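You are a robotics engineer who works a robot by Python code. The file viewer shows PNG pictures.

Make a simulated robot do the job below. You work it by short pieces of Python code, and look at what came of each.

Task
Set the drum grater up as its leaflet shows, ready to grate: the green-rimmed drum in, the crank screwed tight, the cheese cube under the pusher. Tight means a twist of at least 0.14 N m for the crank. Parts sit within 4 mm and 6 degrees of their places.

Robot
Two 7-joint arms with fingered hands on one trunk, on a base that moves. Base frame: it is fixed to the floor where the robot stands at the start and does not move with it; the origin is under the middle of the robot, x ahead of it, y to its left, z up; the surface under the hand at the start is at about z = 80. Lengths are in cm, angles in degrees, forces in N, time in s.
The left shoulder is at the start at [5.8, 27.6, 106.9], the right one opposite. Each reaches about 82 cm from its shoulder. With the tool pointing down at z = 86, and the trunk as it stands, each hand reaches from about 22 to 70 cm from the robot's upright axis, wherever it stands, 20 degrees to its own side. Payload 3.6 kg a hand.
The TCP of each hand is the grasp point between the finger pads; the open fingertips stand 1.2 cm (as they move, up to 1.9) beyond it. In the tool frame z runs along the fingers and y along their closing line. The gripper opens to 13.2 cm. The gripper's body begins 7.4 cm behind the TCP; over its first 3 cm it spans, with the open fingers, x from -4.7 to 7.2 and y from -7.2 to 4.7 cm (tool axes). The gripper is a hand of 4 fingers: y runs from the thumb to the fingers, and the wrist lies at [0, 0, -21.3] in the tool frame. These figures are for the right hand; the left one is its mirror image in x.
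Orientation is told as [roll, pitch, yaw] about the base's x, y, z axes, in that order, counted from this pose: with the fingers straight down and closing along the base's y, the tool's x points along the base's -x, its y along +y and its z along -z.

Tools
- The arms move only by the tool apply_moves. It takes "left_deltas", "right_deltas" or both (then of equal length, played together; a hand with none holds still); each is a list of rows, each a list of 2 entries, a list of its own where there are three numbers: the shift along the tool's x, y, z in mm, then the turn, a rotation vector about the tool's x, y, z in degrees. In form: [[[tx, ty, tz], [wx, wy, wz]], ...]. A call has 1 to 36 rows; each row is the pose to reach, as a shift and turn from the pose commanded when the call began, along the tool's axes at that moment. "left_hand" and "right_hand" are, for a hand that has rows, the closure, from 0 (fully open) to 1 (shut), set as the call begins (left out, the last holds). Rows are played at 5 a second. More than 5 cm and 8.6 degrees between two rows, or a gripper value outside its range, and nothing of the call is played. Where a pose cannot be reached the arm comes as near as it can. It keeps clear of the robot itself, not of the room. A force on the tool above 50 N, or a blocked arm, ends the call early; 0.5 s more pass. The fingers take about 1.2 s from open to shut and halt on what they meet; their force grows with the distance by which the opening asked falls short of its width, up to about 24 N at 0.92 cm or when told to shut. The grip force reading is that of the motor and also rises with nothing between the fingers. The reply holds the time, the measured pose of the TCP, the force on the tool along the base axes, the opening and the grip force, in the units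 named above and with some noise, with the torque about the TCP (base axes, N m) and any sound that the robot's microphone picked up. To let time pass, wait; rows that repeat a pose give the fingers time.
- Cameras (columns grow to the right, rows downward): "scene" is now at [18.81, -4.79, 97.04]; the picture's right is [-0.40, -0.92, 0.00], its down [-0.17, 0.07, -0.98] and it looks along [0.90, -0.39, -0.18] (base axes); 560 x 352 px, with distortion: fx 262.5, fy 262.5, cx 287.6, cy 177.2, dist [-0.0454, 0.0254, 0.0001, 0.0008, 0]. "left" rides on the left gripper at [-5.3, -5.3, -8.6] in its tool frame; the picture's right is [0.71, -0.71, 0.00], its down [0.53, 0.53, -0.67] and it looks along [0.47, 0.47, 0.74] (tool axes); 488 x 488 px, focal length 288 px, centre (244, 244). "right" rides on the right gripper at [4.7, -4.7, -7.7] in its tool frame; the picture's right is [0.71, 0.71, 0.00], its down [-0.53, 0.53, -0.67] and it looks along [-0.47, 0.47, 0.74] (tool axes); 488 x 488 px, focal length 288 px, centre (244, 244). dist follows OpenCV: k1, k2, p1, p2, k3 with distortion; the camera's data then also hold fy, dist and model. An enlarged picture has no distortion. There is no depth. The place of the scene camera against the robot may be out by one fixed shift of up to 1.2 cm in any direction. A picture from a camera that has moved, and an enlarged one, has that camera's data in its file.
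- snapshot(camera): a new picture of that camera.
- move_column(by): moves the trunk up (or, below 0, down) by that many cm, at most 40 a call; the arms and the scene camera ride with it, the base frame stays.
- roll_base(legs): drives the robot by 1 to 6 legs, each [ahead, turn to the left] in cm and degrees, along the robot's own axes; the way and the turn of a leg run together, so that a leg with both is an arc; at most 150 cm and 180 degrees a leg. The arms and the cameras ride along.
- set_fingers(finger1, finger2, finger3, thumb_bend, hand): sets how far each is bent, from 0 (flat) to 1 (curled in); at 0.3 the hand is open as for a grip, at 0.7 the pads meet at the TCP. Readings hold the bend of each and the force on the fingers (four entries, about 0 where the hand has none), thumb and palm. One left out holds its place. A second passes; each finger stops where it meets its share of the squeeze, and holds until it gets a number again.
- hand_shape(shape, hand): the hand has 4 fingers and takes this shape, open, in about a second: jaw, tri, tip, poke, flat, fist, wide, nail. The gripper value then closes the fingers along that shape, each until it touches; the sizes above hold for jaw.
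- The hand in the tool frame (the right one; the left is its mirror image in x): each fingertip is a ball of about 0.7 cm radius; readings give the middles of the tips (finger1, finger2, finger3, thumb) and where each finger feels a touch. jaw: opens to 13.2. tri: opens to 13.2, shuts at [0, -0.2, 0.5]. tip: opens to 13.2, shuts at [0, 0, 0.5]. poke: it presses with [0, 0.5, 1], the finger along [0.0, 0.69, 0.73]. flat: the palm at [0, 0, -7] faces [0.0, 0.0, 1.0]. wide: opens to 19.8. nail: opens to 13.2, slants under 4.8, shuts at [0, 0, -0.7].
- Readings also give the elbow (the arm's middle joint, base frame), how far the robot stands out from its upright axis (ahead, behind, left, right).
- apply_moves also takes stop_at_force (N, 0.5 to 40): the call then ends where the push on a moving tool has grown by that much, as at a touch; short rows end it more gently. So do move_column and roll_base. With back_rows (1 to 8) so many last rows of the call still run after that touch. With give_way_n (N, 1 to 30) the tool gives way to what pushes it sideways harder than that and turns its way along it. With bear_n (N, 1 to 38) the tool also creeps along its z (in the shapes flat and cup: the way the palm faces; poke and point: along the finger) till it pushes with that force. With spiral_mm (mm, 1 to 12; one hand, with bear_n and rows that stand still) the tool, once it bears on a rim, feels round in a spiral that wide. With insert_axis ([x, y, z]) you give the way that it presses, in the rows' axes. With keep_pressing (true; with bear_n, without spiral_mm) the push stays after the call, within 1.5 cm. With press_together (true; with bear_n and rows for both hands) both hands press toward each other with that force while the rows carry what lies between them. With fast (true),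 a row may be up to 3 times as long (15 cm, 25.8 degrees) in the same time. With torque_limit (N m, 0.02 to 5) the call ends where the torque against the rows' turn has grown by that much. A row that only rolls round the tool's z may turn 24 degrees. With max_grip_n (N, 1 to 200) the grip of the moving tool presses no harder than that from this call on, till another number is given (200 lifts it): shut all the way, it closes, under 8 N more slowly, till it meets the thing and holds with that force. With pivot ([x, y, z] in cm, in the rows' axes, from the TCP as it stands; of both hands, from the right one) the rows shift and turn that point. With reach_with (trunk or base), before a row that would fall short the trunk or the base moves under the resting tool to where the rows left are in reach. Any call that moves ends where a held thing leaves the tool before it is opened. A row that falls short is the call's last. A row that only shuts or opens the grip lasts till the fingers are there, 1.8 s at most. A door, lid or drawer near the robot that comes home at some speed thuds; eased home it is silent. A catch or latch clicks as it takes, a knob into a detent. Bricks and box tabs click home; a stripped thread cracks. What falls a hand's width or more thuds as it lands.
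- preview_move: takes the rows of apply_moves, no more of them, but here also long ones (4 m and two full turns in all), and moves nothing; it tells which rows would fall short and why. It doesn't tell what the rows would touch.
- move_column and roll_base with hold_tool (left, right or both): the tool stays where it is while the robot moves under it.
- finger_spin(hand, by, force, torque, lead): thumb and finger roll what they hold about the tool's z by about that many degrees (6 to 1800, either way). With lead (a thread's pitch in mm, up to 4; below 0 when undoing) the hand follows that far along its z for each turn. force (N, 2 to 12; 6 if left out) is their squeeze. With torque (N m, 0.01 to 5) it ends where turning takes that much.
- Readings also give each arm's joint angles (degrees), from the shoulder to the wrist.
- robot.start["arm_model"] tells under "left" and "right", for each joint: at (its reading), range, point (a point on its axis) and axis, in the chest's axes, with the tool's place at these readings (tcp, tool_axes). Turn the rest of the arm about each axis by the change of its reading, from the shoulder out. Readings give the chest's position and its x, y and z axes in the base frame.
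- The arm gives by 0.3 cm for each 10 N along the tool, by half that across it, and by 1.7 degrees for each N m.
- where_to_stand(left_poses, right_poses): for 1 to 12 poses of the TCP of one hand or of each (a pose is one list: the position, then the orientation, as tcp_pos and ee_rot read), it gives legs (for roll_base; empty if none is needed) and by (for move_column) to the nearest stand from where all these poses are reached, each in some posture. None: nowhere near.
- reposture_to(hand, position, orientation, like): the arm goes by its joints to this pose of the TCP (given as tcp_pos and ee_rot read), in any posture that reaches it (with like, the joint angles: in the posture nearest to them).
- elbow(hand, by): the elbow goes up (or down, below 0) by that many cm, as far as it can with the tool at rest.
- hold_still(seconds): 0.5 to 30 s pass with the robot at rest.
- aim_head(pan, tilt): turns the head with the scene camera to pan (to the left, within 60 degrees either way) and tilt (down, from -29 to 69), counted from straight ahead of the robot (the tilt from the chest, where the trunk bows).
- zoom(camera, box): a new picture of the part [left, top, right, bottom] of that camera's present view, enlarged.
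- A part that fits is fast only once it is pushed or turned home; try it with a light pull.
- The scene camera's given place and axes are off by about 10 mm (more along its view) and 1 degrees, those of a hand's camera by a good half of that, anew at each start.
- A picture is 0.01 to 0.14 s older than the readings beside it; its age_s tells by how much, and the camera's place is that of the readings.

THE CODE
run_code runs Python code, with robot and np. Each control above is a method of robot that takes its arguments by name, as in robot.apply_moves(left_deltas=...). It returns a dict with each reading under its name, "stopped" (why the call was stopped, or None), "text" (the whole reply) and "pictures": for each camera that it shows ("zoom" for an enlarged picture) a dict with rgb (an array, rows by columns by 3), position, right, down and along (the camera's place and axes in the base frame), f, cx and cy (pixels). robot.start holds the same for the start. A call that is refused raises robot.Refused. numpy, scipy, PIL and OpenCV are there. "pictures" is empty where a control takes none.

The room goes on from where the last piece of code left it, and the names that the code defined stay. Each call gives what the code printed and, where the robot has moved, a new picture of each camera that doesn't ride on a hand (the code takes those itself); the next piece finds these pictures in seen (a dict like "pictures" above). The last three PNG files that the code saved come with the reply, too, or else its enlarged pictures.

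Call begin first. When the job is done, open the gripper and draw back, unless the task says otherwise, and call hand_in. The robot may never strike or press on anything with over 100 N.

Request:
begin()

```text
The code runs in /workdir/runs/start0.
time: 0.0
left_tcp_pos: [41.61, 5.09, 99.43]
left_ee_rot: [0.1, 0.0, 0.0]
left_ft_force: [-1.5, 0.2, -0.7]
left_wrist_torque: [0.0, 0.0, -0.01]
left_grip_width: 13.18
left_finger_force: 0.1
left_shape: jaw
left_bend: [0.3, 0.3, 0.3, 0.3]
left_finger forces: [0.0, 0.1, 0.1, 0.0, 0.0, 0.0]
left_fingertips: [[-7.35, 0.03, 0.53], [0.0, 7.3, 0.53], [7.34, 0.0, 0.49], [-0.03, -7.25, 0.49]]
left_joint angles: [101.5, 36.0, -61.5, 96.2, -76.5, 102.5, -5.7]
left_elbow: [35.82, 32.33, 113.84]
right_tcp_pos: [37.11, -31.09, 104.61]
right_ee_rot: [0.1, 0.2, 0.0]
right_ft_force: [-0.3, 0.4, -1.2]
right_wrist_torque: [0.0, 0.03, -0.01]
right_grip_width: 13.18
right_finger_force: 0.2
right_shape: jaw
right_bend: [0.3, 0.3, 0.3, 0.3]
right_finger forces: [0.1, 0.1, 0.1, 0.0, 0.0, 0.1]
right_fingertips: [[7.18, 0.02, 0.54], [-0.01, 7.22, 0.56], [-7.14, -0.04, 0.54], [0.03, -7.32, 0.47]]
right_joint angles: [82.3, 77.5, -37.4, 115.3, -65.7, 115.2, 154.1]
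right_elbow: [23.6, -52.54, 112.33]
trunk travel left (down, up): [-32.5, 35.1]
robot x, y, heading: [-0.41, -0.17, -0.3]
stands out: [49.7, 25.0, 38.7, 59.9]
chest position: [1.72, 0.01, 104.78]
chest axes: [[0.9969, 0.0, -0.0788], [0.0, 1.0, 0.0], [0.0788, 0.0, 0.9969]]
head pan, tilt: [-23.6, 10.6]
at 0 s; pictures: scene
```

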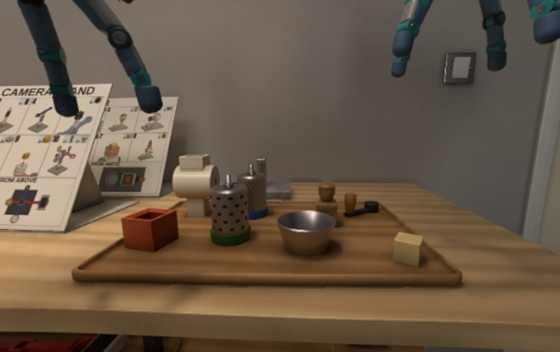

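```python
from PIL import Image
import cv2, time
def save(p,name):
    Image.fromarray(np.asarray(p['rgb']).astype(np.uint8)).save(name)
print(robot.start.keys())
print(robot.start['arm_model'])
r=robot.zoom(camera='scene',box=[100,130,300,270]); save(r['pictures']['zoom'],'z1.png'); print(r['text'])
r=robot.zoom(camera='scene',box=[250,140,450,280]); save(r['pictures']['zoom'],'z2.png')
r=robot.zoom(camera='scene',box=[0,70,200,240]); save(r['pictures']['zoom'],'z3.png')
print({k:v for k,v in r['pictures']['zoom'].items() if k!='rgb'})
```

```text
dict_keys(['stopped', 'text', 'time', 'left_tcp_pos', 'left_ee_rot', 'left_ft_force', 'left_wrist_torque', 'left_grip_width', 'left_finger_force', 'left_shape', 'left_bend', 'left_finger forces', 'left_fingertips', 'left_joint angles', 'left_elbow', 'right_tcp_pos', 'right_ee_rot', 'right_ft_force', 'right_wrist_torque', 'right_grip_width', 'right_finger_force', 'right_shape', 'right_bend', 'right_finger forces', 'right_fingertips', 'right_joint angles', 'right_elbow', 'trunk travel left (down, up)', 'robot x, y, heading', 'stands out', 'chest position', 'chest axes', 'head pan, tilt', 'pictures', 'arm_model'])
{'left': {'at': [101.53, 36.02, -61.49, 96.24, -76.5, 102.51, -5.72], 'range': [[-66.0, 170.0], [-23.0, 147.0], [-147.0, 147.0], [2.0, 144.0], [-164.0, 164.0], [-115.0, 115.0], [-172.0, 172.0]], 'point': [[1.89, 21.46, 0.14], [3.86, 27.55, 2.45], [12.53, 29.91, 5.04], [33.32, 32.66, 11.83], [36.8, 24.14, 14.78], [38.38, 5.12, 19.16], [38.81, 5.12, 13.68]], 'axis': [[0.0003, -0.9553, -0.2955], [-0.2007, -0.2895, 0.9359], [-0.9271, -0.2524, -0.2769], [0.3274, -0.1863, -0.9263], [-0.0804, 0.9713, -0.2237], [0.9919, 0.1002, 0.0784], [-0.0788, 0.0, 0.9969]], 'slides': [False, False, False, False, False, False, False], 'tcp':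 [40.05, 5.11, -2.06], 'tool_axes': [[-0.9969, -0.0004, -0.0788], [-0.0004, 1.0, -0.0001], [0.0788, 0.0, -0.9969]]}, 'right': {'at': [82.26, 77.48, -37.43, 115.26, -65.74, 115.22, 154.14], 'range': [[-66.0, 170.0], [-23.0, 147.0], [-147.0, 147.0], [2.0, 144.0], [-164.0, 164.0], [-115.0, 115.0], [-172.0, 172.0]], 'point': [[1.89, -21.45, 0.14], [3.88, -27.74, 1.81], [8.47, -35.69, 3.62], [21.03, -52.79, 9.58], [26.42, -46.91, 15.03], [33.47, -30.97, 23.96], [33.9, -30.97, 18.48]], 'axis': [[-0.0003, -0.9553, 0.2956], [-0.1338, -0.2929, -0.9468], [0.4908, -0.8495, 0.1934], [-0.6024, -0.1705, 0.7798], [0.3598, 0.814, 0.4559], [-0.8971, 0.4362, -0.0708], [0.0787, 0.0001, -0.9969]], 'slides': [False, False, False, False, False, False, False], 'tcp': [35.15, -30.97, 2.74], 'tool_axes': [[-0.9969, 0.0, -0.0787], [0.0, 1.0, 0.0001], [0.0787, 0.0001, -0.9969]]}}
2.45 times; it has an f, cx and cy of its own
{'position': array([18.81, -4.79, 97.04]), 'right': array([-4.004e-01, -9.163e-01,  3.000e-04]), 'down': array([-0.1688,  0.0734, -0.9829]), 'along': array([ 0.9006, -0.3936, -0.1841]), 'f': 529.6, 'cx': 594.5, 'cy': 220.9, 'age_s': 0.038}
at 0 s; pictures: z1.png, z2.png, z3.png
```

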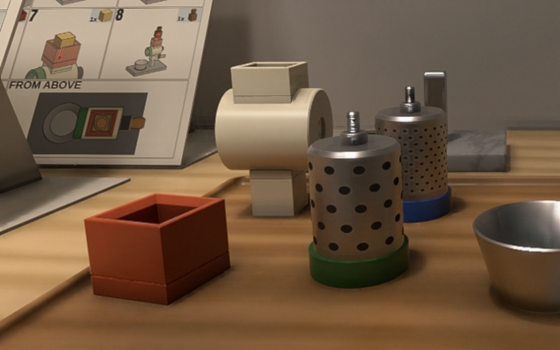

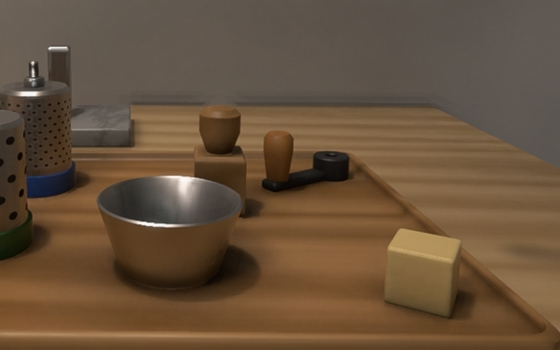

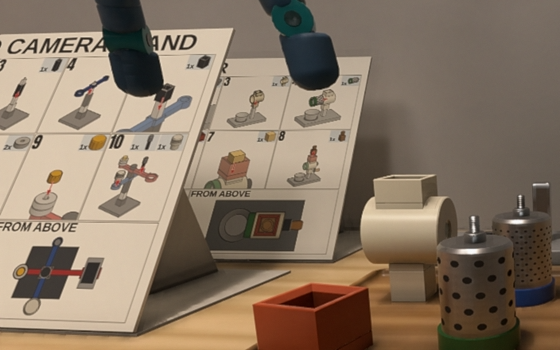

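```python
r=robot.snapshot(camera='left'); save(r['pictures']['left'],'l.png'); print({k:v for k,v in r['pictures']['left'].items() if k!='rgb'})
r=robot.snapshot(camera='right'); save(r['pictures']['right'],'r.png'); print({k:v for k,v in r['pictures']['right'].items() if k!='rgb'})
r=robot.aim_head(pan=10,tilt=15); print(r['text'])
```

```text
{'position': array([ 46.92,  -0.2 , 107.87]), 'right': array([-0.7063, -0.7079,  0.0019]), 'down': array([-0.5259,  0.5266,  0.6679]), 'along': array([-0.4738,  0.4708, -0.7442]), 'f': 287.5, 'cx': 244.0, 'cy': 244.0, 'age_s': 0.025}
{'position': array([ 32.37, -35.58, 112.17]), 'right': array([-0.7068,  0.7074,  0.0009]), 'down': array([0.5269, 0.5256, 0.668 ]), 'along': array([ 0.472 ,  0.4725, -0.7443]), 'f': 287.5, 'cx': 244.0, 'cy': 244.0, 'age_s': 0.024}
time: 1.4
left_tcp_pos: [41.55, 5.15, 99.21]
left_ee_rot: [0.1, 0.0, 0.0]
left_ft_force: [0.5, 0.5, 0.8]
left_wrist_torque: [0.02, -0.02, 0.02]
left_grip_width: 13.18
left_finger_force: 0.1
left_shape: jaw
left_bend: [0.3, 0.3, 0.3, 0.3]
left_finger forces: [0.1, 0.0, 0.1, 0.1, 0.0, 0.0]
left_fingertips: [[-7.35, 0.03, 0.53], [0.0, 7.3, 0.53], [7.34, 0.0, 0.49], [-0.03, -7.25, 0.49]]
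left_joint angles: [101.4, 36.1, -61.5, 96.3, -76.5, 102.5, -5.7]
left_elbow: [35.82, 32.33, 113.84]
right_tcp_pos: [37.11, -30.88, 104.43]
right_ee_rot: [0.1, 0.2, 0.0]
right_ft_force: [0.1, -0.3, 0.4]
right_wrist_torque: [0.01, -0.02, -0.01]
right_grip_width: 13.18
right_finger_force: 0.0
right_shape: jaw
right_bend: [0.3, 0.3, 0.3, 0.3]
right_finger forces: [0.0, 0.1, 0.1, 0.0, 0.1, 0.0]
right_fingertips: [[7.18, 0.02, 0.54], [-0.01, 7.22, 0.56], [-7.14, -0.04, 0.54], [0.03, -7.32, 0.47]]
right_joint angles: [82.2, 77.4, -37.5, 115.3, -65.8, 115.2, 154.2]
right_elbow: [23.39, -52.49, 112.31]
trunk travel left (down, up): [-32.5, 35.1]
robot x, y, heading: [-0.41, -0.17, -0.3]
stands out: [49.7, 25.0, 38.7, 59.9]
chest position: [1.73, 0.01, 104.78]
chest axes: [[0.9969, 0.0, -0.0788], [0.0, 1.0, 0.0], [0.0788, 0.0, 0.9969]]
head pan, tilt: [10.0, 15.1]
at 1 s; pictures: scene, l.png, r.png
```

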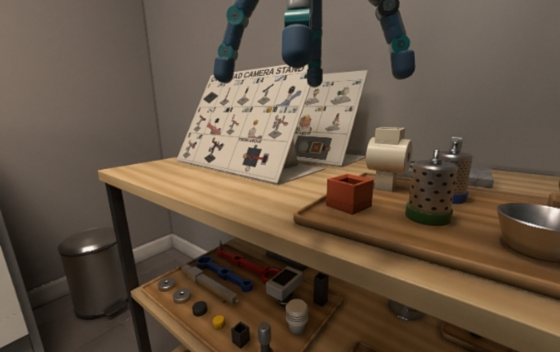

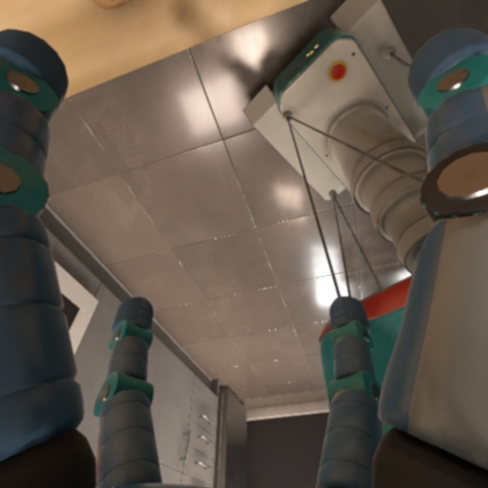

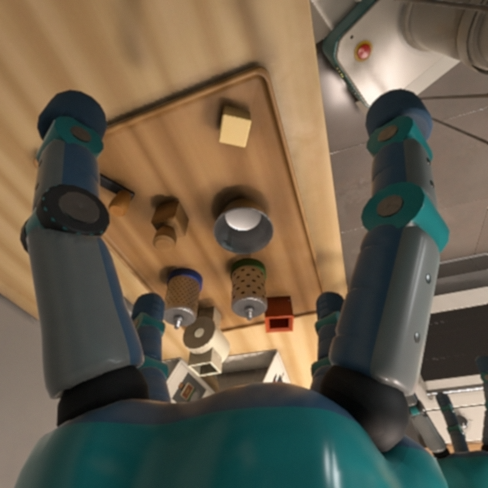

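```python
from scipy.spatial.transform import Rotation as Rot
def ray(p,u,v):
    fx=p['f']; fy=p.get('fy',fx)
    if p.get('dist') is not None:
        K=np.array([[fx,0,p['cx']],[0,fy,p['cy']],[0,0,1.]])
        x,y=cv2.undistortPoints(np.array([[[u,v]]],float),K,np.array(p['dist'],float))[0,0]
    else:
        x=(u-p['cx'])/fx; y=(v-p['cy'])/fy
    d=np.array(p['along'])+x*np.array(p['right'])+y*np.array(p['down'])
    return np.array(p['position'],float), d/np.linalg.norm(d)
def onz(p,u,v,z):
    o,d=ray(p,u,v); return o+d*(z-o[2])/d[2]
def proj(p,X):
    X=np.array(X,float)-np.array(p['position'])
    x=X@np.array(p['right']); y=X@np.array(p['down']); z=X@np.array(p['along'])
    x/=z;y/=z
    if p.get('dist') is not None:
        k1,k2,p1,p2,k3=p['dist']; r2=x*x+y*y; s=1+k1*r2+k2*r2*r2+k3*r2**3
        x,y=x*s+2*p1*x*y+p2*(r2+2*x*x), y*s+p1*(r2+2*y*y)+2*p2*x*y
    return np.array([p['cx']+p['f']*x,p['cy']+p.get('fy',p['f'])*y]).T
def tri(obs):
    A=np.zeros((3,3));b=np.zeros(3);rs=[]
    for p,u,v in obs:
        o,d=ray(p,u,v);M=np.eye(3)-np.outer(d,d);A+=M;b+=M@o;rs.append((o,M))
    X=np.linalg.solve(A,b)
    return X,[round(float(np.linalg.norm(M@(X-o))),2) for o,M in rs]
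def info(p): return {k:(np.round(v,3).tolist() if isinstance(v,np.ndarray) else v) for k,v in p.items() if k!='rgb'}
np.set_printoptions(precision=2,suppress=True)
r=robot.move_column(by=25); print(r['text'])
r=robot.aim_head(pan=-15,tilt=38)
```

```text
time: 5.1
left_tcp_pos: [41.54, 5.05, 124.31]
left_ee_rot: [0.1, 0.0, 0.0]
left_ft_force: [0.4, 0.3, 0.1]
left_wrist_torque: [-0.01, -0.01, 0.03]
left_grip_width: 13.18
left_finger_force: 0.2
left_shape: jaw
left_bend: [0.3, 0.3, 0.3, 0.3]
left_finger forces: [0.1, 0.1, 0.0, 0.0, 0.0, 0.0]
left_fingertips: [[-7.35, 0.03, 0.53], [0.0, 7.3, 0.53], [7.34, 0.0, 0.49], [-0.03, -7.25, 0.49]]
left_joint angles: [97.7, 34.1, -62.5, 92.2, -77.3, 102.2, -9.2]
left_elbow: [34.16, 32.42, 138.65]
right_tcp_pos: [36.99, -31.0, 129.48]
right_ee_rot: [0.1, 0.2, 0.0]
right_ft_force: [0.5, -0.8, -0.7]
right_wrist_torque: [0.0, -0.02, 0.04]
right_grip_width: 13.18
right_finger_force: 0.1
right_shape: jaw
right_bend: [0.3, 0.3, 0.3, 0.3]
right_finger forces: [0.0, 0.0, 0.0, 0.1, 0.0, 0.0]
right_fingertips: [[7.18, 0.02, 0.54], [-0.01, 7.22, 0.56], [-7.14, -0.04, 0.54], [0.03, -7.32, 0.47]]
right_joint angles: [81.2, 75.8, -42.8, 112.1, -67.4, 113.6, 151.2]
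right_elbow: [22.03, -52.66, 138.56]
trunk travel left (down, up): [-57.5, 10.1]
robot x, y, heading: [-0.41, -0.17, -0.3]
stands out: [49.7, 25.0, 38.5, 59.5]
chest position: [0.02, -0.05, 129.7]
chest axes: [[1.0, 0.0, -0.0035], [0.0, 1.0, 0.0], [0.0035, 0.0, 1.0]]
head pan, tilt: [10.0, 15.1]
at 6 s; pictures: scene
```

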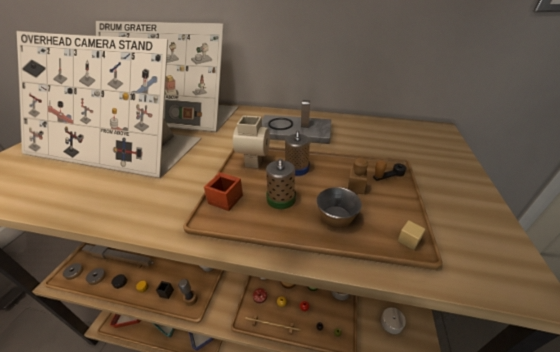

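```python
S1=seen['scene']; print(info(S1))
for n,(u,v) in dict(tray_fl=(186,231),tray_fr=(441,267),tray_br=(409,160),table_fl=(0,219),table_fr=(559,318),table_br=(455,121),table_b=(240,107),leaf1_l=(22,154),leaf1_r=(160,177),leaf2_r=(217,131),leaf2_l=(170,128),base=(305,135),cheese=(410,241),bowl=(339,218),green=(281,203),red=(223,200)).items():
    print(n,onz(S1,u,v,80))
r=robot.zoom(camera='scene',box=[220,85,360,185]); Z1=r['pictures']['zoom']; save(Z1,'z1.png')
r=robot.zoom(camera='scene',box=[300,140,450,260]); Z2=r['pictures']['zoom'];save(Z2,'z2.png')
r=robot.zoom(camera='scene',box=[85,15,245,140]); Z3=r['pictures']['zoom'];save(Z3,'z3.png')
```

```text
{'position': [18.01, -2.77, 116.89], 'right': [-0.258, -0.966, 0.0], 'down': [-0.596, 0.159, -0.787], 'along': [0.761, -0.203, -0.616], 'f': 262.5, 'cx': 287.6, 'cy': 177.2, 'fy': 262.5, 'dist': [-0.045, 0.025, 0.0, 0.001, 0.0], 'model': 'radial', 'age_s': 0.037}
tray_fl [52.96  7.04 80.  ]
tray_fr [ 34.65 -32.65  80.  ]
tray_br [ 62.47 -46.15  80.  ]
table_fl [65.19 41.95 80.  ]
table_fr [ 23.95 -42.61  80.  ]
table_br [ 77.97 -74.22  80.  ]
table_b [106.18  -9.09  80.  ]
leaf1_l [91.11 50.14 80.  ]
leaf1_r [71.18 13.5  80.  ]
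leaf2_r [90.34 -0.43 80.  ]
leaf2_l [96.15 13.38 80.  ]
base [ 81.25 -24.81  80.  ]
cheese [ 40.49 -30.97  80.  ]
bowl [ 48.83 -21.13  80.  ]
green [ 55.69 -11.43  80.  ]
red [59.6 -0.1 80. ]
at 6 s; pictures: z1.png, z2.png, z3.png
```

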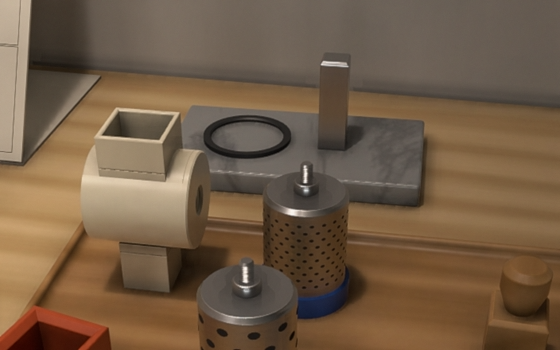

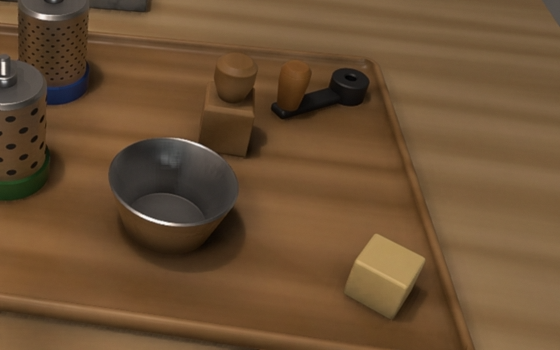

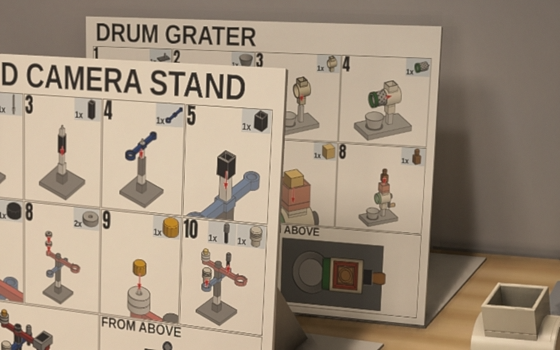

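```python
R0=np.diag([-1.,1,-1])
def Rof(e): return Rot.from_euler('xyz',e,degrees=True).as_matrix()@R0
def eof(R): return Rot.from_matrix(R@R0.T).as_euler('xyz',degrees=True)
ST={}
def upd(r):
    for k,v in r.items():
        if k not in('pictures',): ST[k]=v
    return r
def pose(h): return np.array(ST[h+'_tcp_pos'],float),Rof(ST[h+'_ee_rot'])
def brief(h=None):
    for hh in ([h] if h else ['left','right']):
        print(hh,'pos',ST[hh+'_tcp_pos'],'rot',ST[hh+'_ee_rot'],'F',ST[hh+'_ft_force'],'T',ST[hh+'_wrist_torque'],'w',ST[hh+'_grip_width'],'ff',ST[hh+'_finger forces'],'\n   q',ST[hh+'_joint angles'],'elb',ST[hh+'_elbow'])
    print('t',ST['time'],'stopped',ST['stopped'],'base',ST['robot x, y, heading'],'chest',ST['chest position'])
r=upd(robot.roll_base(legs=[[0,-25.7]])); print(r['text'])
r=upd(robot.aim_head(pan=5,tilt=38))
r=robot.snapshot(camera='left'); save(r['pictures']['left'],'l.png'); L=r['pictures']['left']
r=robot.snapshot(camera='right'); save(r['pictures']['right'],'r.png'); Rr=r['pictures']['right']
```

```text
time: 8.7
left_tcp_pos: [40.64, -11.21, 124.39]
left_ee_rot: [0.0, 0.0, -25.2]
left_ft_force: [-0.2, -0.2, -1.0]
left_wrist_torque: [0.02, 0.01, 0.04]
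left_grip_width: 13.18
left_finger_force: 0.2
left_shape: jaw
left_bend: [0.3, 0.3, 0.3, 0.3]
left_finger forces: [0.0, 0.0, 0.0, 0.0, 0.0, 0.0]
left_fingertips: [[-7.35, 0.03, 0.53], [0.0, 7.3, 0.53], [7.34, 0.0, 0.49], [-0.03, -7.25, 0.49]]
left_joint angles: [97.8, 34.0, -62.4, 92.2, -77.2, 102.3, -9.1]
left_elbow: [45.56, 16.1, 139.29]
right_tcp_pos: [21.2, -41.96, 129.56]
right_ee_rot: [0.0, 0.2, -25.4]
right_ft_force: [-0.7, -0.2, -0.4]
right_wrist_torque: [-0.02, 0.01, -0.01]
right_grip_width: 13.18
right_finger_force: 0.0
right_shape: jaw
right_bend: [0.3, 0.3, 0.3, 0.3]
right_finger forces: [0.0, 0.0, 0.1, 0.1, 0.1, 0.0]
right_fingertips: [[7.18, 0.02, 0.54], [-0.01, 7.22, 0.56], [-7.14, -0.04, 0.54], [0.03, -7.32, 0.47]]
right_joint angles: [81.4, 75.9, -42.7, 111.9, -67.3, 113.8, 151.1]
right_elbow: [-1.39, -54.86, 138.26]
trunk travel left (down, up): [-57.4, 10.2]
robot x, y, heading: [0.77, 1.64, -25.1]
stands out: [49.6, 26.0, 38.4, 59.5]
chest position: [1.02, 1.74, 129.64]
chest axes: [[0.9038, -0.428, -0.003], [0.428, 0.9038, 0.0], [0.0027, -0.0013, 1.0]]
head pan, tilt: [-14.9, 38.0]
at 10 s; pictures: scene, l.png, r.png
```

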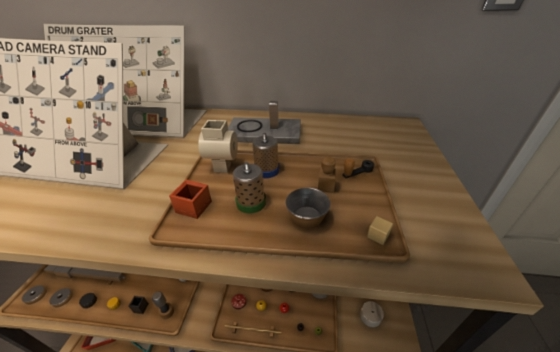

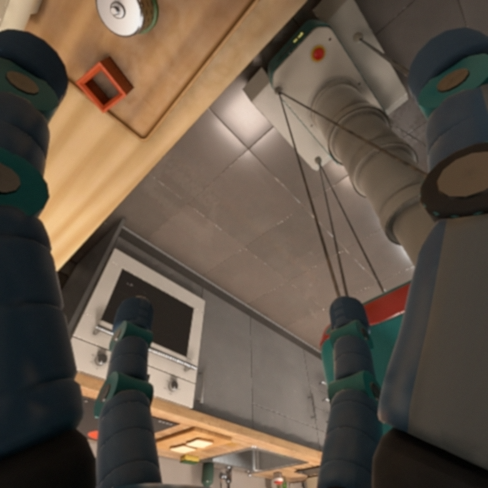

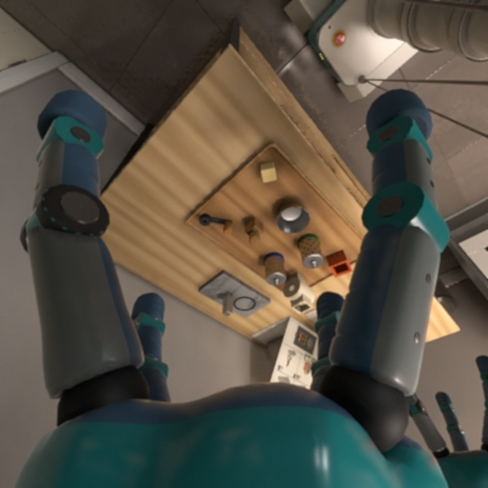

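```python
S2=seen['scene']; print(info(S2))
a=onz(S2,0,246,80); b=onz(S2,541,315,80); print(a,b,np.degrees(np.arctan2(*(a-b)[[1,0]]))-90)
for n,o in dict(post_top=[(S1,306,102),(S2,273,102),(Rr,228,313)],green_tip=[(S1,282,159),(S2,248,165),(Rr,312,265),(L,117,9)],tablecorner=[(S2,541,315),(Rr,231,45)],
   tray_fr=[(S1,441,267),(S2,409,260),(Rr,273,144)]).items(): print(n,tri(o))
print(tri([(L,318,54),(Rr,340,39)]))
for z in (10,20,30): print(z,onz(Rr,317,60,z),onz(Rr,284,10,z),onz(Rr,350,101,z),onz(L,243,85,z))
```

```text
{'position': [17.89, -5.14, 116.89], 'right': [-0.349, -0.937, -0.0], 'down': [-0.578, 0.215, -0.787], 'along': [0.738, -0.275, -0.617], 'f': 262.5, 'cx': 287.6, 'cy': 177.2, 'fy': 262.5, 'dist': [-0.045, 0.025, 0.0, 0.001, 0.0], 'model': 'radial', 'age_s': 0.024}
[61.33 31.86 80.  ] [ 21.02 -43.51  80.  ] -28.139730312362012
post_top (array([ 81.63, -24.88,  89.64]), [0.11, 0.31, 0.41])
green_tip (array([ 56.28, -11.91,  89.73]), [0.45, 0.08, 0.52, 0.22])
tablecorner (array([ 21.62, -43.62,  79.99]), [0.6, 0.6])
tray_fr (array([ 33.93, -31.03,  82.06]), [0.19, 0.34, 0.54])
(array([ 16.09, -11.37,  26.89]), [0.05, 0.05])
10 [ 24.88 -11.03  10.  ] [ 15.73 -28.98  10.  ] [33.03  8.89 10.  ] [33.85  8.38 10.  ]
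20 [ 24.08 -13.63  20.  ] [ 15.66 -30.17  20.  ] [31.6   4.72 20.  ] [34.62  6.18 20.  ]
30 [ 23.29 -16.24  30.  ] [ 15.58 -31.37  30.  ] [30.16  0.55 30.  ] [35.38  3.98 30.  ]
at 10 s; pictures: none, as the robot has not moved
```

```python
S0=robot.start['pictures']['scene']
TH=-27.0
def RT(): return Rot.from_euler('z',TH,degrees=True).as_matrix()
def T2B(p): return RT()@np.array(p,float)
def B2T(p): return RT().T@np.array(p,float)
for n,o in dict(l1_tr=[(S0,111,83),(S1,166,40),(S2,123,41)],l2_tr=[(S0,178,97),(S1,223,24),(S2,184,26)],post=[(S0,261,159),(S1,306,102),(S2,273,102),(Rr,228,313)]).items():
    X,e=tri(o); print(n,B2T(X),e)
def rows_to(h,P,R,n=None,step=4.0,astep=7.5,frm=None):
    p0,Rc=frm if frm is not None else pose(h)
    d=Rc.T@(np.array(P,float)-p0); w=Rot.from_matrix(Rc.T@R).as_rotvec(degrees=True)
    if n is None: n=int(max(1,np.ceil(np.linalg.norm(d)/step),np.ceil(np.linalg.norm(w)/astep)))
    return [[(d*10*(i+1)/n).tolist(),(w*(i+1)/n).tolist()] for i in range(n)]
def RofT(e): return RT()@Rof(e)
def prev(h,PT,RTm):
    r=robot.preview_move(**{h+'_deltas':rows_to(h,T2B(PT),RTm)}); print(r['text']); return r
prev('left',[50,45,122],RofT([0,0,-115]))
```

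```text
l1_tr [ 72.01  43.65 106.26] [0.02, 0.38, 0.37]
l2_tr [ 95.11  40.77 106.03] [0.13, 0.1, 0.04]
post [84.17 14.92 89.52] [0.15, 0.16, 0.36, 0.37]
left hand would fall short: row 16 (row 16: joint 7 at its end (1 is at the shoulder); short by 1.7 cm and 6.0 degrees; another posture of the arm reaches the last pose; with reach_with the robot looks for a place from which the rows are in reach)
left fingertips at the last pose, as now bent (base frame): [[59.3, 13.0, 121.7], [69.5, 11.7, 121.7], [70.8, 22.0, 121.7], [60.5, 23.2, 121.7]]
at 10 s; pictures: scene
```

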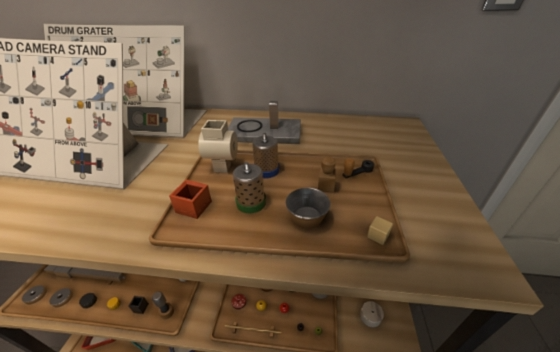

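```python
AM=robot.start['arm_model']
def chest():
    return np.array(ST['chest position'],float),np.array(ST['chest axes'],float).T
def fk_c(h,q,full=False):
    m=AM[h]; R=np.eye(3); t=np.zeros(3); pts=[];axs=[]
    for i in range(7):
        a=np.array(m['axis'][i]); a=a/np.linalg.norm(a); p=np.array(m['point'][i])
        pts.append(R@p+t); axs.append(R@a)
        th=np.radians(q[i]-m['at'][i]); K=np.array([[0,-a[2],a[1]],[a[2],0,-a[0]],[-a[1],a[0],0]])
        Ri=np.eye(3)+np.sin(th)*K+(1-np.cos(th))*K@K
        t=R@(p-Ri@p)+t; R=R@Ri
    P=R@np.array(m['tcp'])+t; Rt=R@np.array(m['tool_axes']).T
    return (P,Rt,np.array(pts),np.array(axs)) if full else (P,Rt)
print(ST['chest axes'])
for tr in (0,1):
  for h in('left','right'):
    c,C=chest()
    if tr: C=C.T
    P,Rt=fk_c(h,ST[h+'_joint angles']); print(tr,h,C@P+c,ST[h+'_tcp_pos'],eof(C@Rt))
```

```text
[[0.9033, -0.429, -0.0034], [0.429, 0.9033, 0.0], [0.0031, -0.0015, 1.0]]
0 left [ 40.55 -11.44 124.4 ] [40.54, -11.43, 124.29] [  0.04   0.07 -25.32]
0 right [ 21.01 -42.14 129.66] [21.14, -42.2, 129.48] [ -0.03   0.07 -25.45]
1 left [ 36.26  24.02 124.66] [40.54, -11.43, 124.29] [-0.05 -0.3  25.49]
1 right [ 47.67 -10.53 129.94] [21.14, -42.2, 129.48] [-0.11 -0.3  25.36]
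at 10 s; pictures: none, as the robot has not moved
```

```python
def ik(h,P,R,q0,ch=None,iters=120,margin=3):
    c,C=ch if ch is not None else chest()
    Pc=C.T@(np.array(P)-c); Rc=C.T@R
    rg=np.array(AM[h]['range']); lo=rg[:,0]+margin; hi=rg[:,1]-margin
    q=np.clip(np.array(q0,float),lo,hi)
    for it in range(iters):
        p,r,pts,axs=fk_c(h,q,True)
        e=np.r_[(Pc-p)/20,Rot.from_matrix(Rc@r.T).as_rotvec()]
        if np.linalg.norm(e)<1e-3: break
        J=np.vstack([np.cross(axs,p-pts).T/20,axs.T])
        act=np.ones(7,bool)
        for k in range(3):
            Ja=J*act; dq=Ja.T@np.linalg.solve(Ja@Ja.T+0.003*np.eye(6),e)
            bad=((q<=lo)&(dq<0))|((q>=hi)&(dq>0))
            if not (bad&act).any(): break
            act&=~bad
        dq=np.degrees(dq); m=np.abs(dq).max()
        if m>15: dq*=15/m
        q=np.clip(q+dq,lo,hi)
    p,r,pts,axs=fk_c(h,q,True)
    err=(np.linalg.norm(Pc-p),np.degrees(np.linalg.norm(Rot.from_matrix(Rc@r.T).as_rotvec())))
    return q,err,(C@pts.T).T+c
def iks(h,P,R,ch=None,n=14,seed=0):
    rng=np.random.default_rng(seed); rg=np.array(AM[h]['range']); out=[]
    for i in range(n):
        q0=ST[h+'_joint angles'] if i==0 else rg[:,0]+(rg[:,1]-rg[:,0])*(0.15+0.7*rng.random(7))
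        q,e,pts=ik(h,P,R,q0,ch,iters=60)
        if e[0]<0.2 and e[1]<1: out.append((float(np.min(np.minimum(q-rg[:,0],rg[:,1]-q))),q,pts))
    return out
def go(h,PT,R,step=4.0,astep=7.5,hand=None,**kw):
    rows=rows_to(h,T2B(PT),R,step=step,astep=astep)
    a={h+'_deltas':rows}
    if hand is not None: a[h+'_hand']=hand
    r=upd(robot.apply_moves(**a,**kw))
    if r['stopped']: print('STOPPED',r['stopped'])
    return r
def tp(h):
    p,R=pose(h); return B2T(p),eof(RT().T@R)
def bt(h=None):
    for hh in ([h] if h else ['left','right']):
        p,e=tp(hh)
        print(hh,'T',p,e,'F',B2T(ST[hh+'_ft_force']),'Tq',B2T(ST[hh+'_wrist_torque']),'w',ST[hh+'_grip_width'],'ff',ST[hh+'_finger forces'],'\n   q',ST[hh+'_joint angles'],'elb',B2T(ST[hh+'_elbow']))
    b=ST['robot x, y, heading']
    print('t',ST['time'],'stopped',ST['stopped'],'base',B2T([b[0],b[1],0])[:2],round(b[2]-TH,1),'chest',B2T(ST['chest position']))
def snap(c,name=None,rot=0):
    p=robot.snapshot(camera=c)['pictures'][c]
    if name: Image.fromarray(np.rot90(np.asarray(p['rgb']).astype(np.uint8),rot)).save(name)
    return p
def zoom(c,box,name=None,rot=0):
    p=robot.zoom(camera=c,box=[int(round(b)) for b in box])['pictures']['zoom']
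    if name: Image.fromarray(np.rot90(np.asarray(p['rgb']).astype(np.uint8),rot)).save(name)
    return p
bt()
for yaw in (-90,-115,120,):
  for m,q,pts in iks('left',T2B([55,42,118]),RofT([0,0,yaw]),n=8): print(yaw,round(m),q,B2T(pts[3]))
for m,q,pts in iks('right',T2B([55,25,118]),RofT([0,-20,0]),n=8): print('r',round(m),q,B2T(pts[3]))
```

```text
left T [ 41.31   8.22 124.29] [0.  0.  1.7] F [ 0.05 -0.54 -0.7 ] Tq [-0.03  0.01  0.  ] w 13.18 ff [0.1, 0.0, 0.0, 0.1, 0.1, 0.1] 
   q [97.7, 34.0, -62.5, 92.2, -77.3, 102.2, -9.1] elb [ 33.19  35.33 139.04]
right T [ 37.99 -28.   129.48] [0.  0.2 1.5] F [-0.    0.22 -0.2 ] Tq [ 0.03 -0.02  0.01] w 13.18 ff [0.0, 0.0, 0.1, 0.0, 0.0, 0.0] 
   q [81.3, 75.9, -42.8, 111.9, -67.4, 113.7, 151.0] elb [ 23.77 -49.92 138.45]
t 9.9 stopped None base [-0.06  1.82] 1.8 chest [  0.16   2.02 129.64]
-90 13 [  79.85   58.96  -60.59   65.08  -90.52  100.58 -158.81] [ 27.55  49.51 134.01]
-90 16 [ 114.21   55.88 -131.37   64.82  135.86  -72.24    9.48] [ 27.    44.62 146.08]
-90 12 [  96.31   -0.5    93.63   65.35  -84.23 -103.44  -47.58] [ 33.92  23.22 132.89]
-90 26 [ 109.55    3.72  120.54   65.04 -106.22  -88.18  -46.15] [ 33.03  23.16 139.39]
-90 12 [  77.85   57.93  -56.12   64.98  -93.52  102.66 -158.9 ] [ 27.71  49.41 133.14]
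-90 9 [  74.89   56.05  -49.17   64.85  -98.43  105.98 -159.27] [ 27.99  49.14 131.76]
-115 5 [ 118.04   52.39 -141.59   64.62  -35.15   68.94  160.25] [ 27.24  42.86 147.41]
-115 13 [  97.43   -0.4    95.81   65.34  -85.99 -102.22  -72.68] [ 33.88  23.1  133.4 ]
-115 25 [ 108.19    2.92  117.56   65.11 -103.7   -89.86  -71.61] [ 33.16  23.01 138.67]
120 19 [ 84.68  60.76 -70.73  65.3  -84.05  96.02  51.02] [ 27.24  49.55 135.96]
120 3 [ 118.87   51.48 -144.     64.64  -32.88   68.21   34.13] [ 27.3   42.42 147.7 ]
120 4 [  71.1    52.73  -39.21   64.72 -106.1   110.88   49.62] [ 28.44  48.49 129.77]
120 8 [ 74.02  55.44 -47.05  64.88 -99.97 107.01  50.58] [ 28.06  49.04 131.34]
120 5 [  71.99   53.65  -41.71   64.78 -104.08  109.64   49.99] [ 28.31  48.69 130.27]
120 5 [118.22  11.74 142.05  64.67  53.76  76.46 -10.33] [ 31.82  25.4  144.36]
at 10 s; pictures: none, as the robot has not moved
```

```python
r=upd(robot.roll_base(legs=[[-10,0],[0,43],[15,0],[0,-45]])); bt(); print(ST['stands out'])
r=upd(robot.aim_head(pan=0,tilt=69)); S3=r['pictures']['scene']; save(S3,'s.png')
L=snap('left','l.png'); Rr=snap('right','r.png')
```

```text
left T [ 42.5   17.19 124.29] [-0.1  0.1 -1.1] F [ 0.26  0.58 -0.4 ] Tq [-0.02  0.01  0.  ] w 13.18 ff [0.0, 0.1, 0.1, 0.0, 0.0, 0.0] 
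   q [97.8, 34.0, -62.4, 92.2, -77.2, 102.2, -9.1] elb [ 35.77  44.31 139.15]
right T [ 37.32 -18.79 129.56] [ 0.   0.1 -1.1] F [-0.49 -0.36 -0.7 ] Tq [ 0.   -0.01 -0.01] w 13.18 ff [0.0, 0.0, 0.0, 0.0, 0.1, 0.0] 
   q [81.3, 75.9, -42.7, 112.0, -67.3, 113.7, 151.1] elb [ 22.02 -39.93 138.48]
t 16.7 stopped None base [ 0.74 13.09] -0.9 chest [  1.07  12.89 129.59]
[49.6, 25.8, 38.4, 59.5]
Traceback (most recent call last):
  File "code10", line 3, in <module>
    r=upd(robot.aim_head(pan=0,tilt=69)); S3=r['pictures']['scene']; save(S3,'s.png')
                                             ~~~~~~~~~~~~~^^^^^^^^^
KeyError: 'scene'
at 18 s; pictures: scene
```

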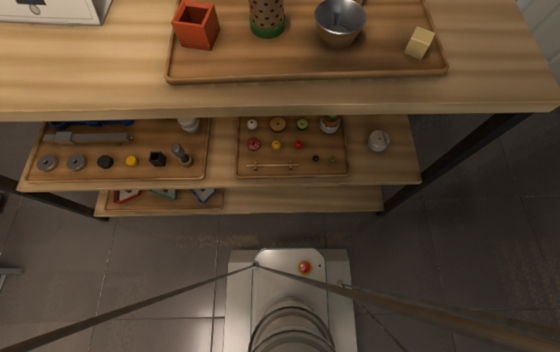

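```python
S3=seen['scene']; print(info(S3))
for n,(u,v,z) in dict(tf1=(5,109,80),tf2=(280,103,80),tf3=(550,100,80),foot1=(106,220,0),foot2=(381,214,0),base27=(288,249,27),base10=(288,249,10),baseL=(231,250,15),baseR=(347,249,15),sh3=(280,211,25),sh3b=(280,211,15),sh2=(280,183,50),sh2b=(280,183,45)).items():
    print(n,B2T(onz(S3,u,v,z)))
print(B2T(tri([(S3,421,181),(S2,424,335)])[0]))
print(B2T(tri([(S3,378,140),(S2,372,314),(S1,394,321)])[0]))
```

```text
{'position': [19.18, 4.43, 112.14], 'right': [-0.469, -0.883, 0.0], 'down': [-0.823, 0.437, -0.363], 'along': [0.321, -0.17, -0.932], 'f': 262.5, 'cx': 287.6, 'cy': 177.2, 'fy': 262.5, 'dist': [-0.045, 0.025, 0.0, 0.001, 0.0], 'model': 'radial', 'age_s': 0.036}
tf1 [39.25 54.48 80.  ]
tf2 [39.43 13.37 80.  ]
tf3 [ 39.47 -27.46  80.  ]
foot1 [40.   91.93  0.  ]
foot2 [ 40.82 -28.59   0.  ]
base27 [23.95 12.39 27.  ]
base10 [25.72 12.33 10.  ]
baseL [25.14 32.89 15.  ]
baseR [24.79 -8.91 15.  ]
sh3 [36.76 14.87 25.  ]
sh3b [39.25 15.13 15.  ]
sh2 [37.76 14.19 50.  ]
sh2b [39.58 14.31 45.  ]
[ 36.48 -16.68  64.36]
[ 56.08 -17.14  38.36]
at 18 s; pictures: none, as the robot has not moved
```

```python
r=upd(robot.roll_base(legs=[[9,0.5]])); bt()
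r=upd(robot.aim_head(pan=0,tilt=35))
prev('left',[66,42,118],RofT([0,0,-90]))
```

```text
left T [ 51.43  17.26 124.45] [ 0.   0.  -0.4] F [ 0.81 -0.49 -0.3 ] Tq [-0.02 -0.02  0.  ] w 13.18 ff [0.0, 0.0, 0.1, 0.1, 0.1, 0.0] 
   q [97.7, 33.9, -62.5, 92.2, -77.3, 102.2, -9.1] elb [ 44.23  44.15 138.74]
right T [ 46.77 -18.7  129.53] [ 0.   0.1 -0.4] F [-0.27  0.09  0.6 ] Tq [-0.02 -0.01  0.  ] w 13.18 ff [0.0, 0.0, 0.1, 0.1, 0.0, 0.1] 
   q [81.3, 75.9, -42.7, 112.0, -67.3, 113.7, 151.1] elb [ 31.64 -40.01 138.76]
t 19.8 stopped None base [10.12 12.5 ] -0.5 chest [  9.95  12.48 129.48]
every row is in reach
left fingertips at the last pose, as now bent (base frame): [[74.4, 0.9, 117.6], [84.3, 4.0, 117.7], [81.1, 13.9, 117.6], [71.3, 10.7, 117.6]]
at 21 s; pictures: scene
```

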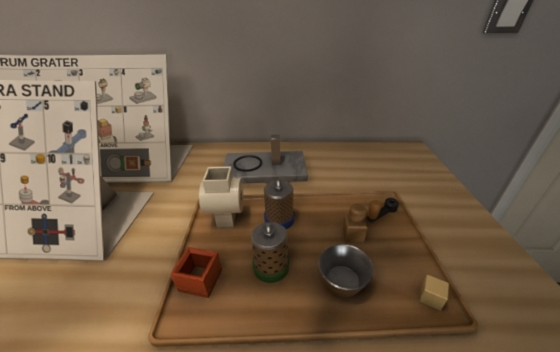

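```python
S4=seen['scene']
go('left',[68,44,116],RofT([0,0,-92])); bt('left')
L=snap('left','l.png',rot=2); print(info(L))
```

```text
left T [ 68.11  43.86 116.03] [  0.4  -0.1 -92. ] F [-0.18 -0.09 -0.1 ] Tq [ 0.01 -0.    0.03] w 13.18 ff [0.0, 0.0, 0.0, 0.0, 0.0, 0.0] 
   q [82.8, 51.4, -65.7, 63.5, -89.3, 96.7, -152.5] elb [ 41.6   55.49 133.82]
t 24.9 stopped None base [10.12 12.5 ] -0.5 chest [ 10.14  12.56 129.85]
{'position': [73.37, 5.93, 124.61], 'right': [-0.274, 0.962, -0.007], 'down': [0.713, 0.208, 0.669], 'along': [0.645, 0.178, -0.743], 'f': 287.5, 'cx': 244.0, 'cy': 244.0, 'age_s': 0.027}
at 25 s; pictures: scene, l.png
```

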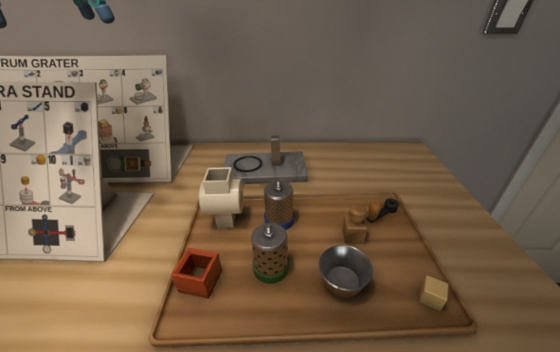

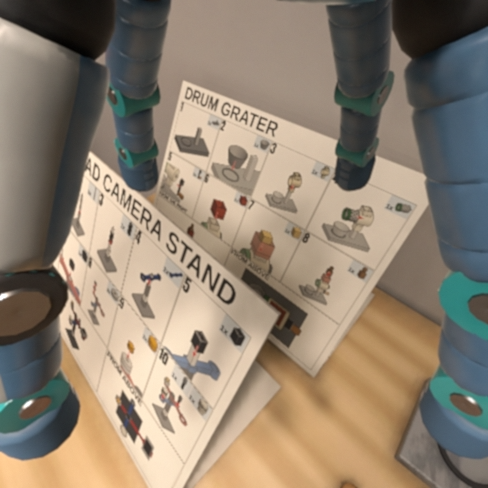

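```python
prev('left',[76,46,117],RofT([0,-5,-97]))
go('left',[76,46,117],RofT([0,-5,-97])); bt('left')
L=snap('left','l.png',rot=2); print(info(L))
```

```text
left hand would fall short: row 2, 3 (row 2: joint 7 at its end (1 is at the shoulder); short by 0.7 cm and 1.0 degrees; no clear posture reaches the last pose from here; it does with the base 10.0 cm ahead and 0.0 to the left; it does with the tool turned by [6.0, -29.0, 2.0] degrees about the base axes; with reach_with the robot looks for a place from which the rows are in reach)
left fingertips at the last pose, as now bent (base frame): [[84.4, 0.5, 117.2], [94.5, 2.4, 116.5], [92.5, 12.5, 116.0], [82.4, 10.6, 116.6]]
left T [ 72.59  45.09 116.67] [ -0.2  -2.8 -95. ] F [ 0.62  0.76 -0.3 ] Tq [0.02 0.01 0.02] w 13.18 ff [0.0, 0.1, 0.0, 0.1, 0.0, 0.1] 
   q [87.8, 40.2, -66.7, 34.4, -90.0, 97.2, -172.4] elb [ 44.1   49.53 134.68]
t 25.9 stopped None base [10.11 12.49] -0.5 chest [ 10.15  12.59 129.84]
{'position': [78.17, 5.81, 125.5], 'right': [-0.226, 0.974, -0.035], 'down': [0.743, 0.195, 0.64], 'along': [0.63, 0.119, -0.768], 'f': 287.5, 'cx': 244.0, 'cy': 244.0, 'age_s': 0.023}
at 26 s; pictures: scene, l.png
```

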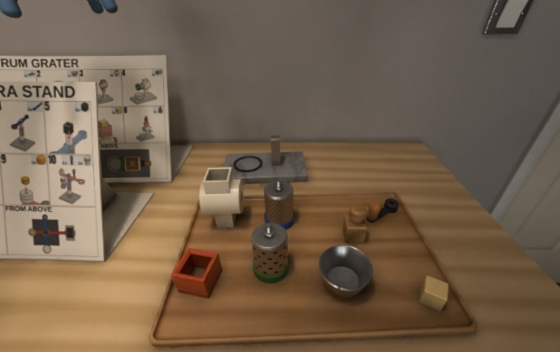

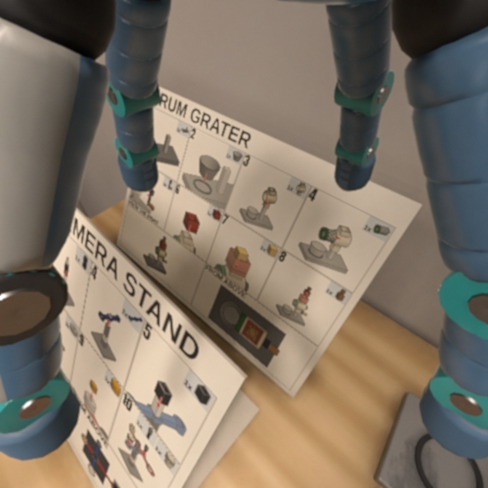

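```python
upd(robot.hand_shape(shape='wide',hand='left'))
L2=snap('left','l.png',rot=2)
# leaflet plane: top right, bottom right corners
tr=tri([(S0,178,97),(S1,223,24),(S2,184,26),(S4,167,55),(L,487-420,487-204)]);br=tri([(S1,217,131),(S2,183,136),(S4,171,182),(L,487-294,487-396)])
print(B2T(tr[0]),tr[1],B2T(br[0]),br[1])
```

```text
[ 95.31  40.67 106.08] [0.05, 0.27, 0.22, 0.2, 0.44] [79.71 40.21 80.53] [0.1, 0.26, 0.26, 0.28]
at 27 s; pictures: scene, l.png
```

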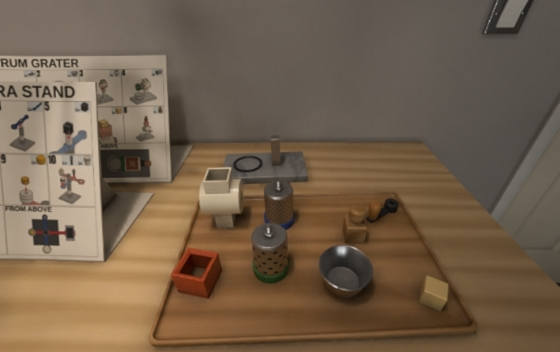

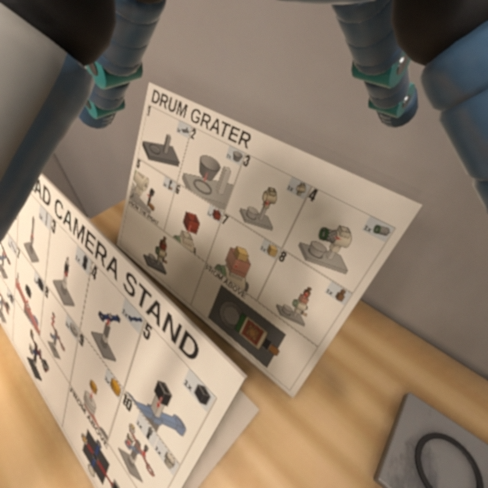

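```python
c=np.array([[148,83],[420,204],[294,396],[116,244]],np.float32); c=487-c
H=cv2.getPerspectiveTransform(np.array([[0,0],[40,0],[40,30],[0,30]],np.float32),c)
def panel(x0,y0,x1,y1,s=55):
    pts=cv2.perspectiveTransform(np.array([[[x0,y0],[x1,y0],[x1,y1],[x0,y1]]],np.float32),H)[0]
    lo=pts.min(0)-2;hi=pts.max(0)+2;m=(lo+hi)/2;d=(hi-lo).max()/2
    z=zoom('left',[m[0]-d,m[1]-d,m[0]+d,m[1]+d])
    zp=np.array([proj(z,ray(L2,*p)[0]+40*ray(L2,*p)[1]) for p in pts],np.float32)
    W,Hh=int((x1-x0)*s),int((y1-y0)*s)
    M=cv2.getPerspectiveTransform(zp,np.array([[0,0],[W,0],[W,Hh],[0,Hh]],np.float32))
    return cv2.warpPerspective(np.asarray(z['rgb']).astype(np.uint8),M,(W,Hh),flags=cv2.INTER_CUBIC)
P=[panel(10*i,y,10*i+10,y+9.5) for y in (3,11.5) for i in range(4)]
Image.fromarray(np.vstack([np.hstack(P[0:2]),np.hstack(P[2:4])])).save('p1.png')
Image.fromarray(np.vstack([np.hstack(P[4:6]),np.hstack(P[6:8])])).save('p2.png')
Image.fromarray(np.hstack([panel(2,20,20,30,40),panel(20,20,40,30,40)])).save('p3.png')
```

```text
at 27 s; pictures: p1.png, p2.png, p3.png
```

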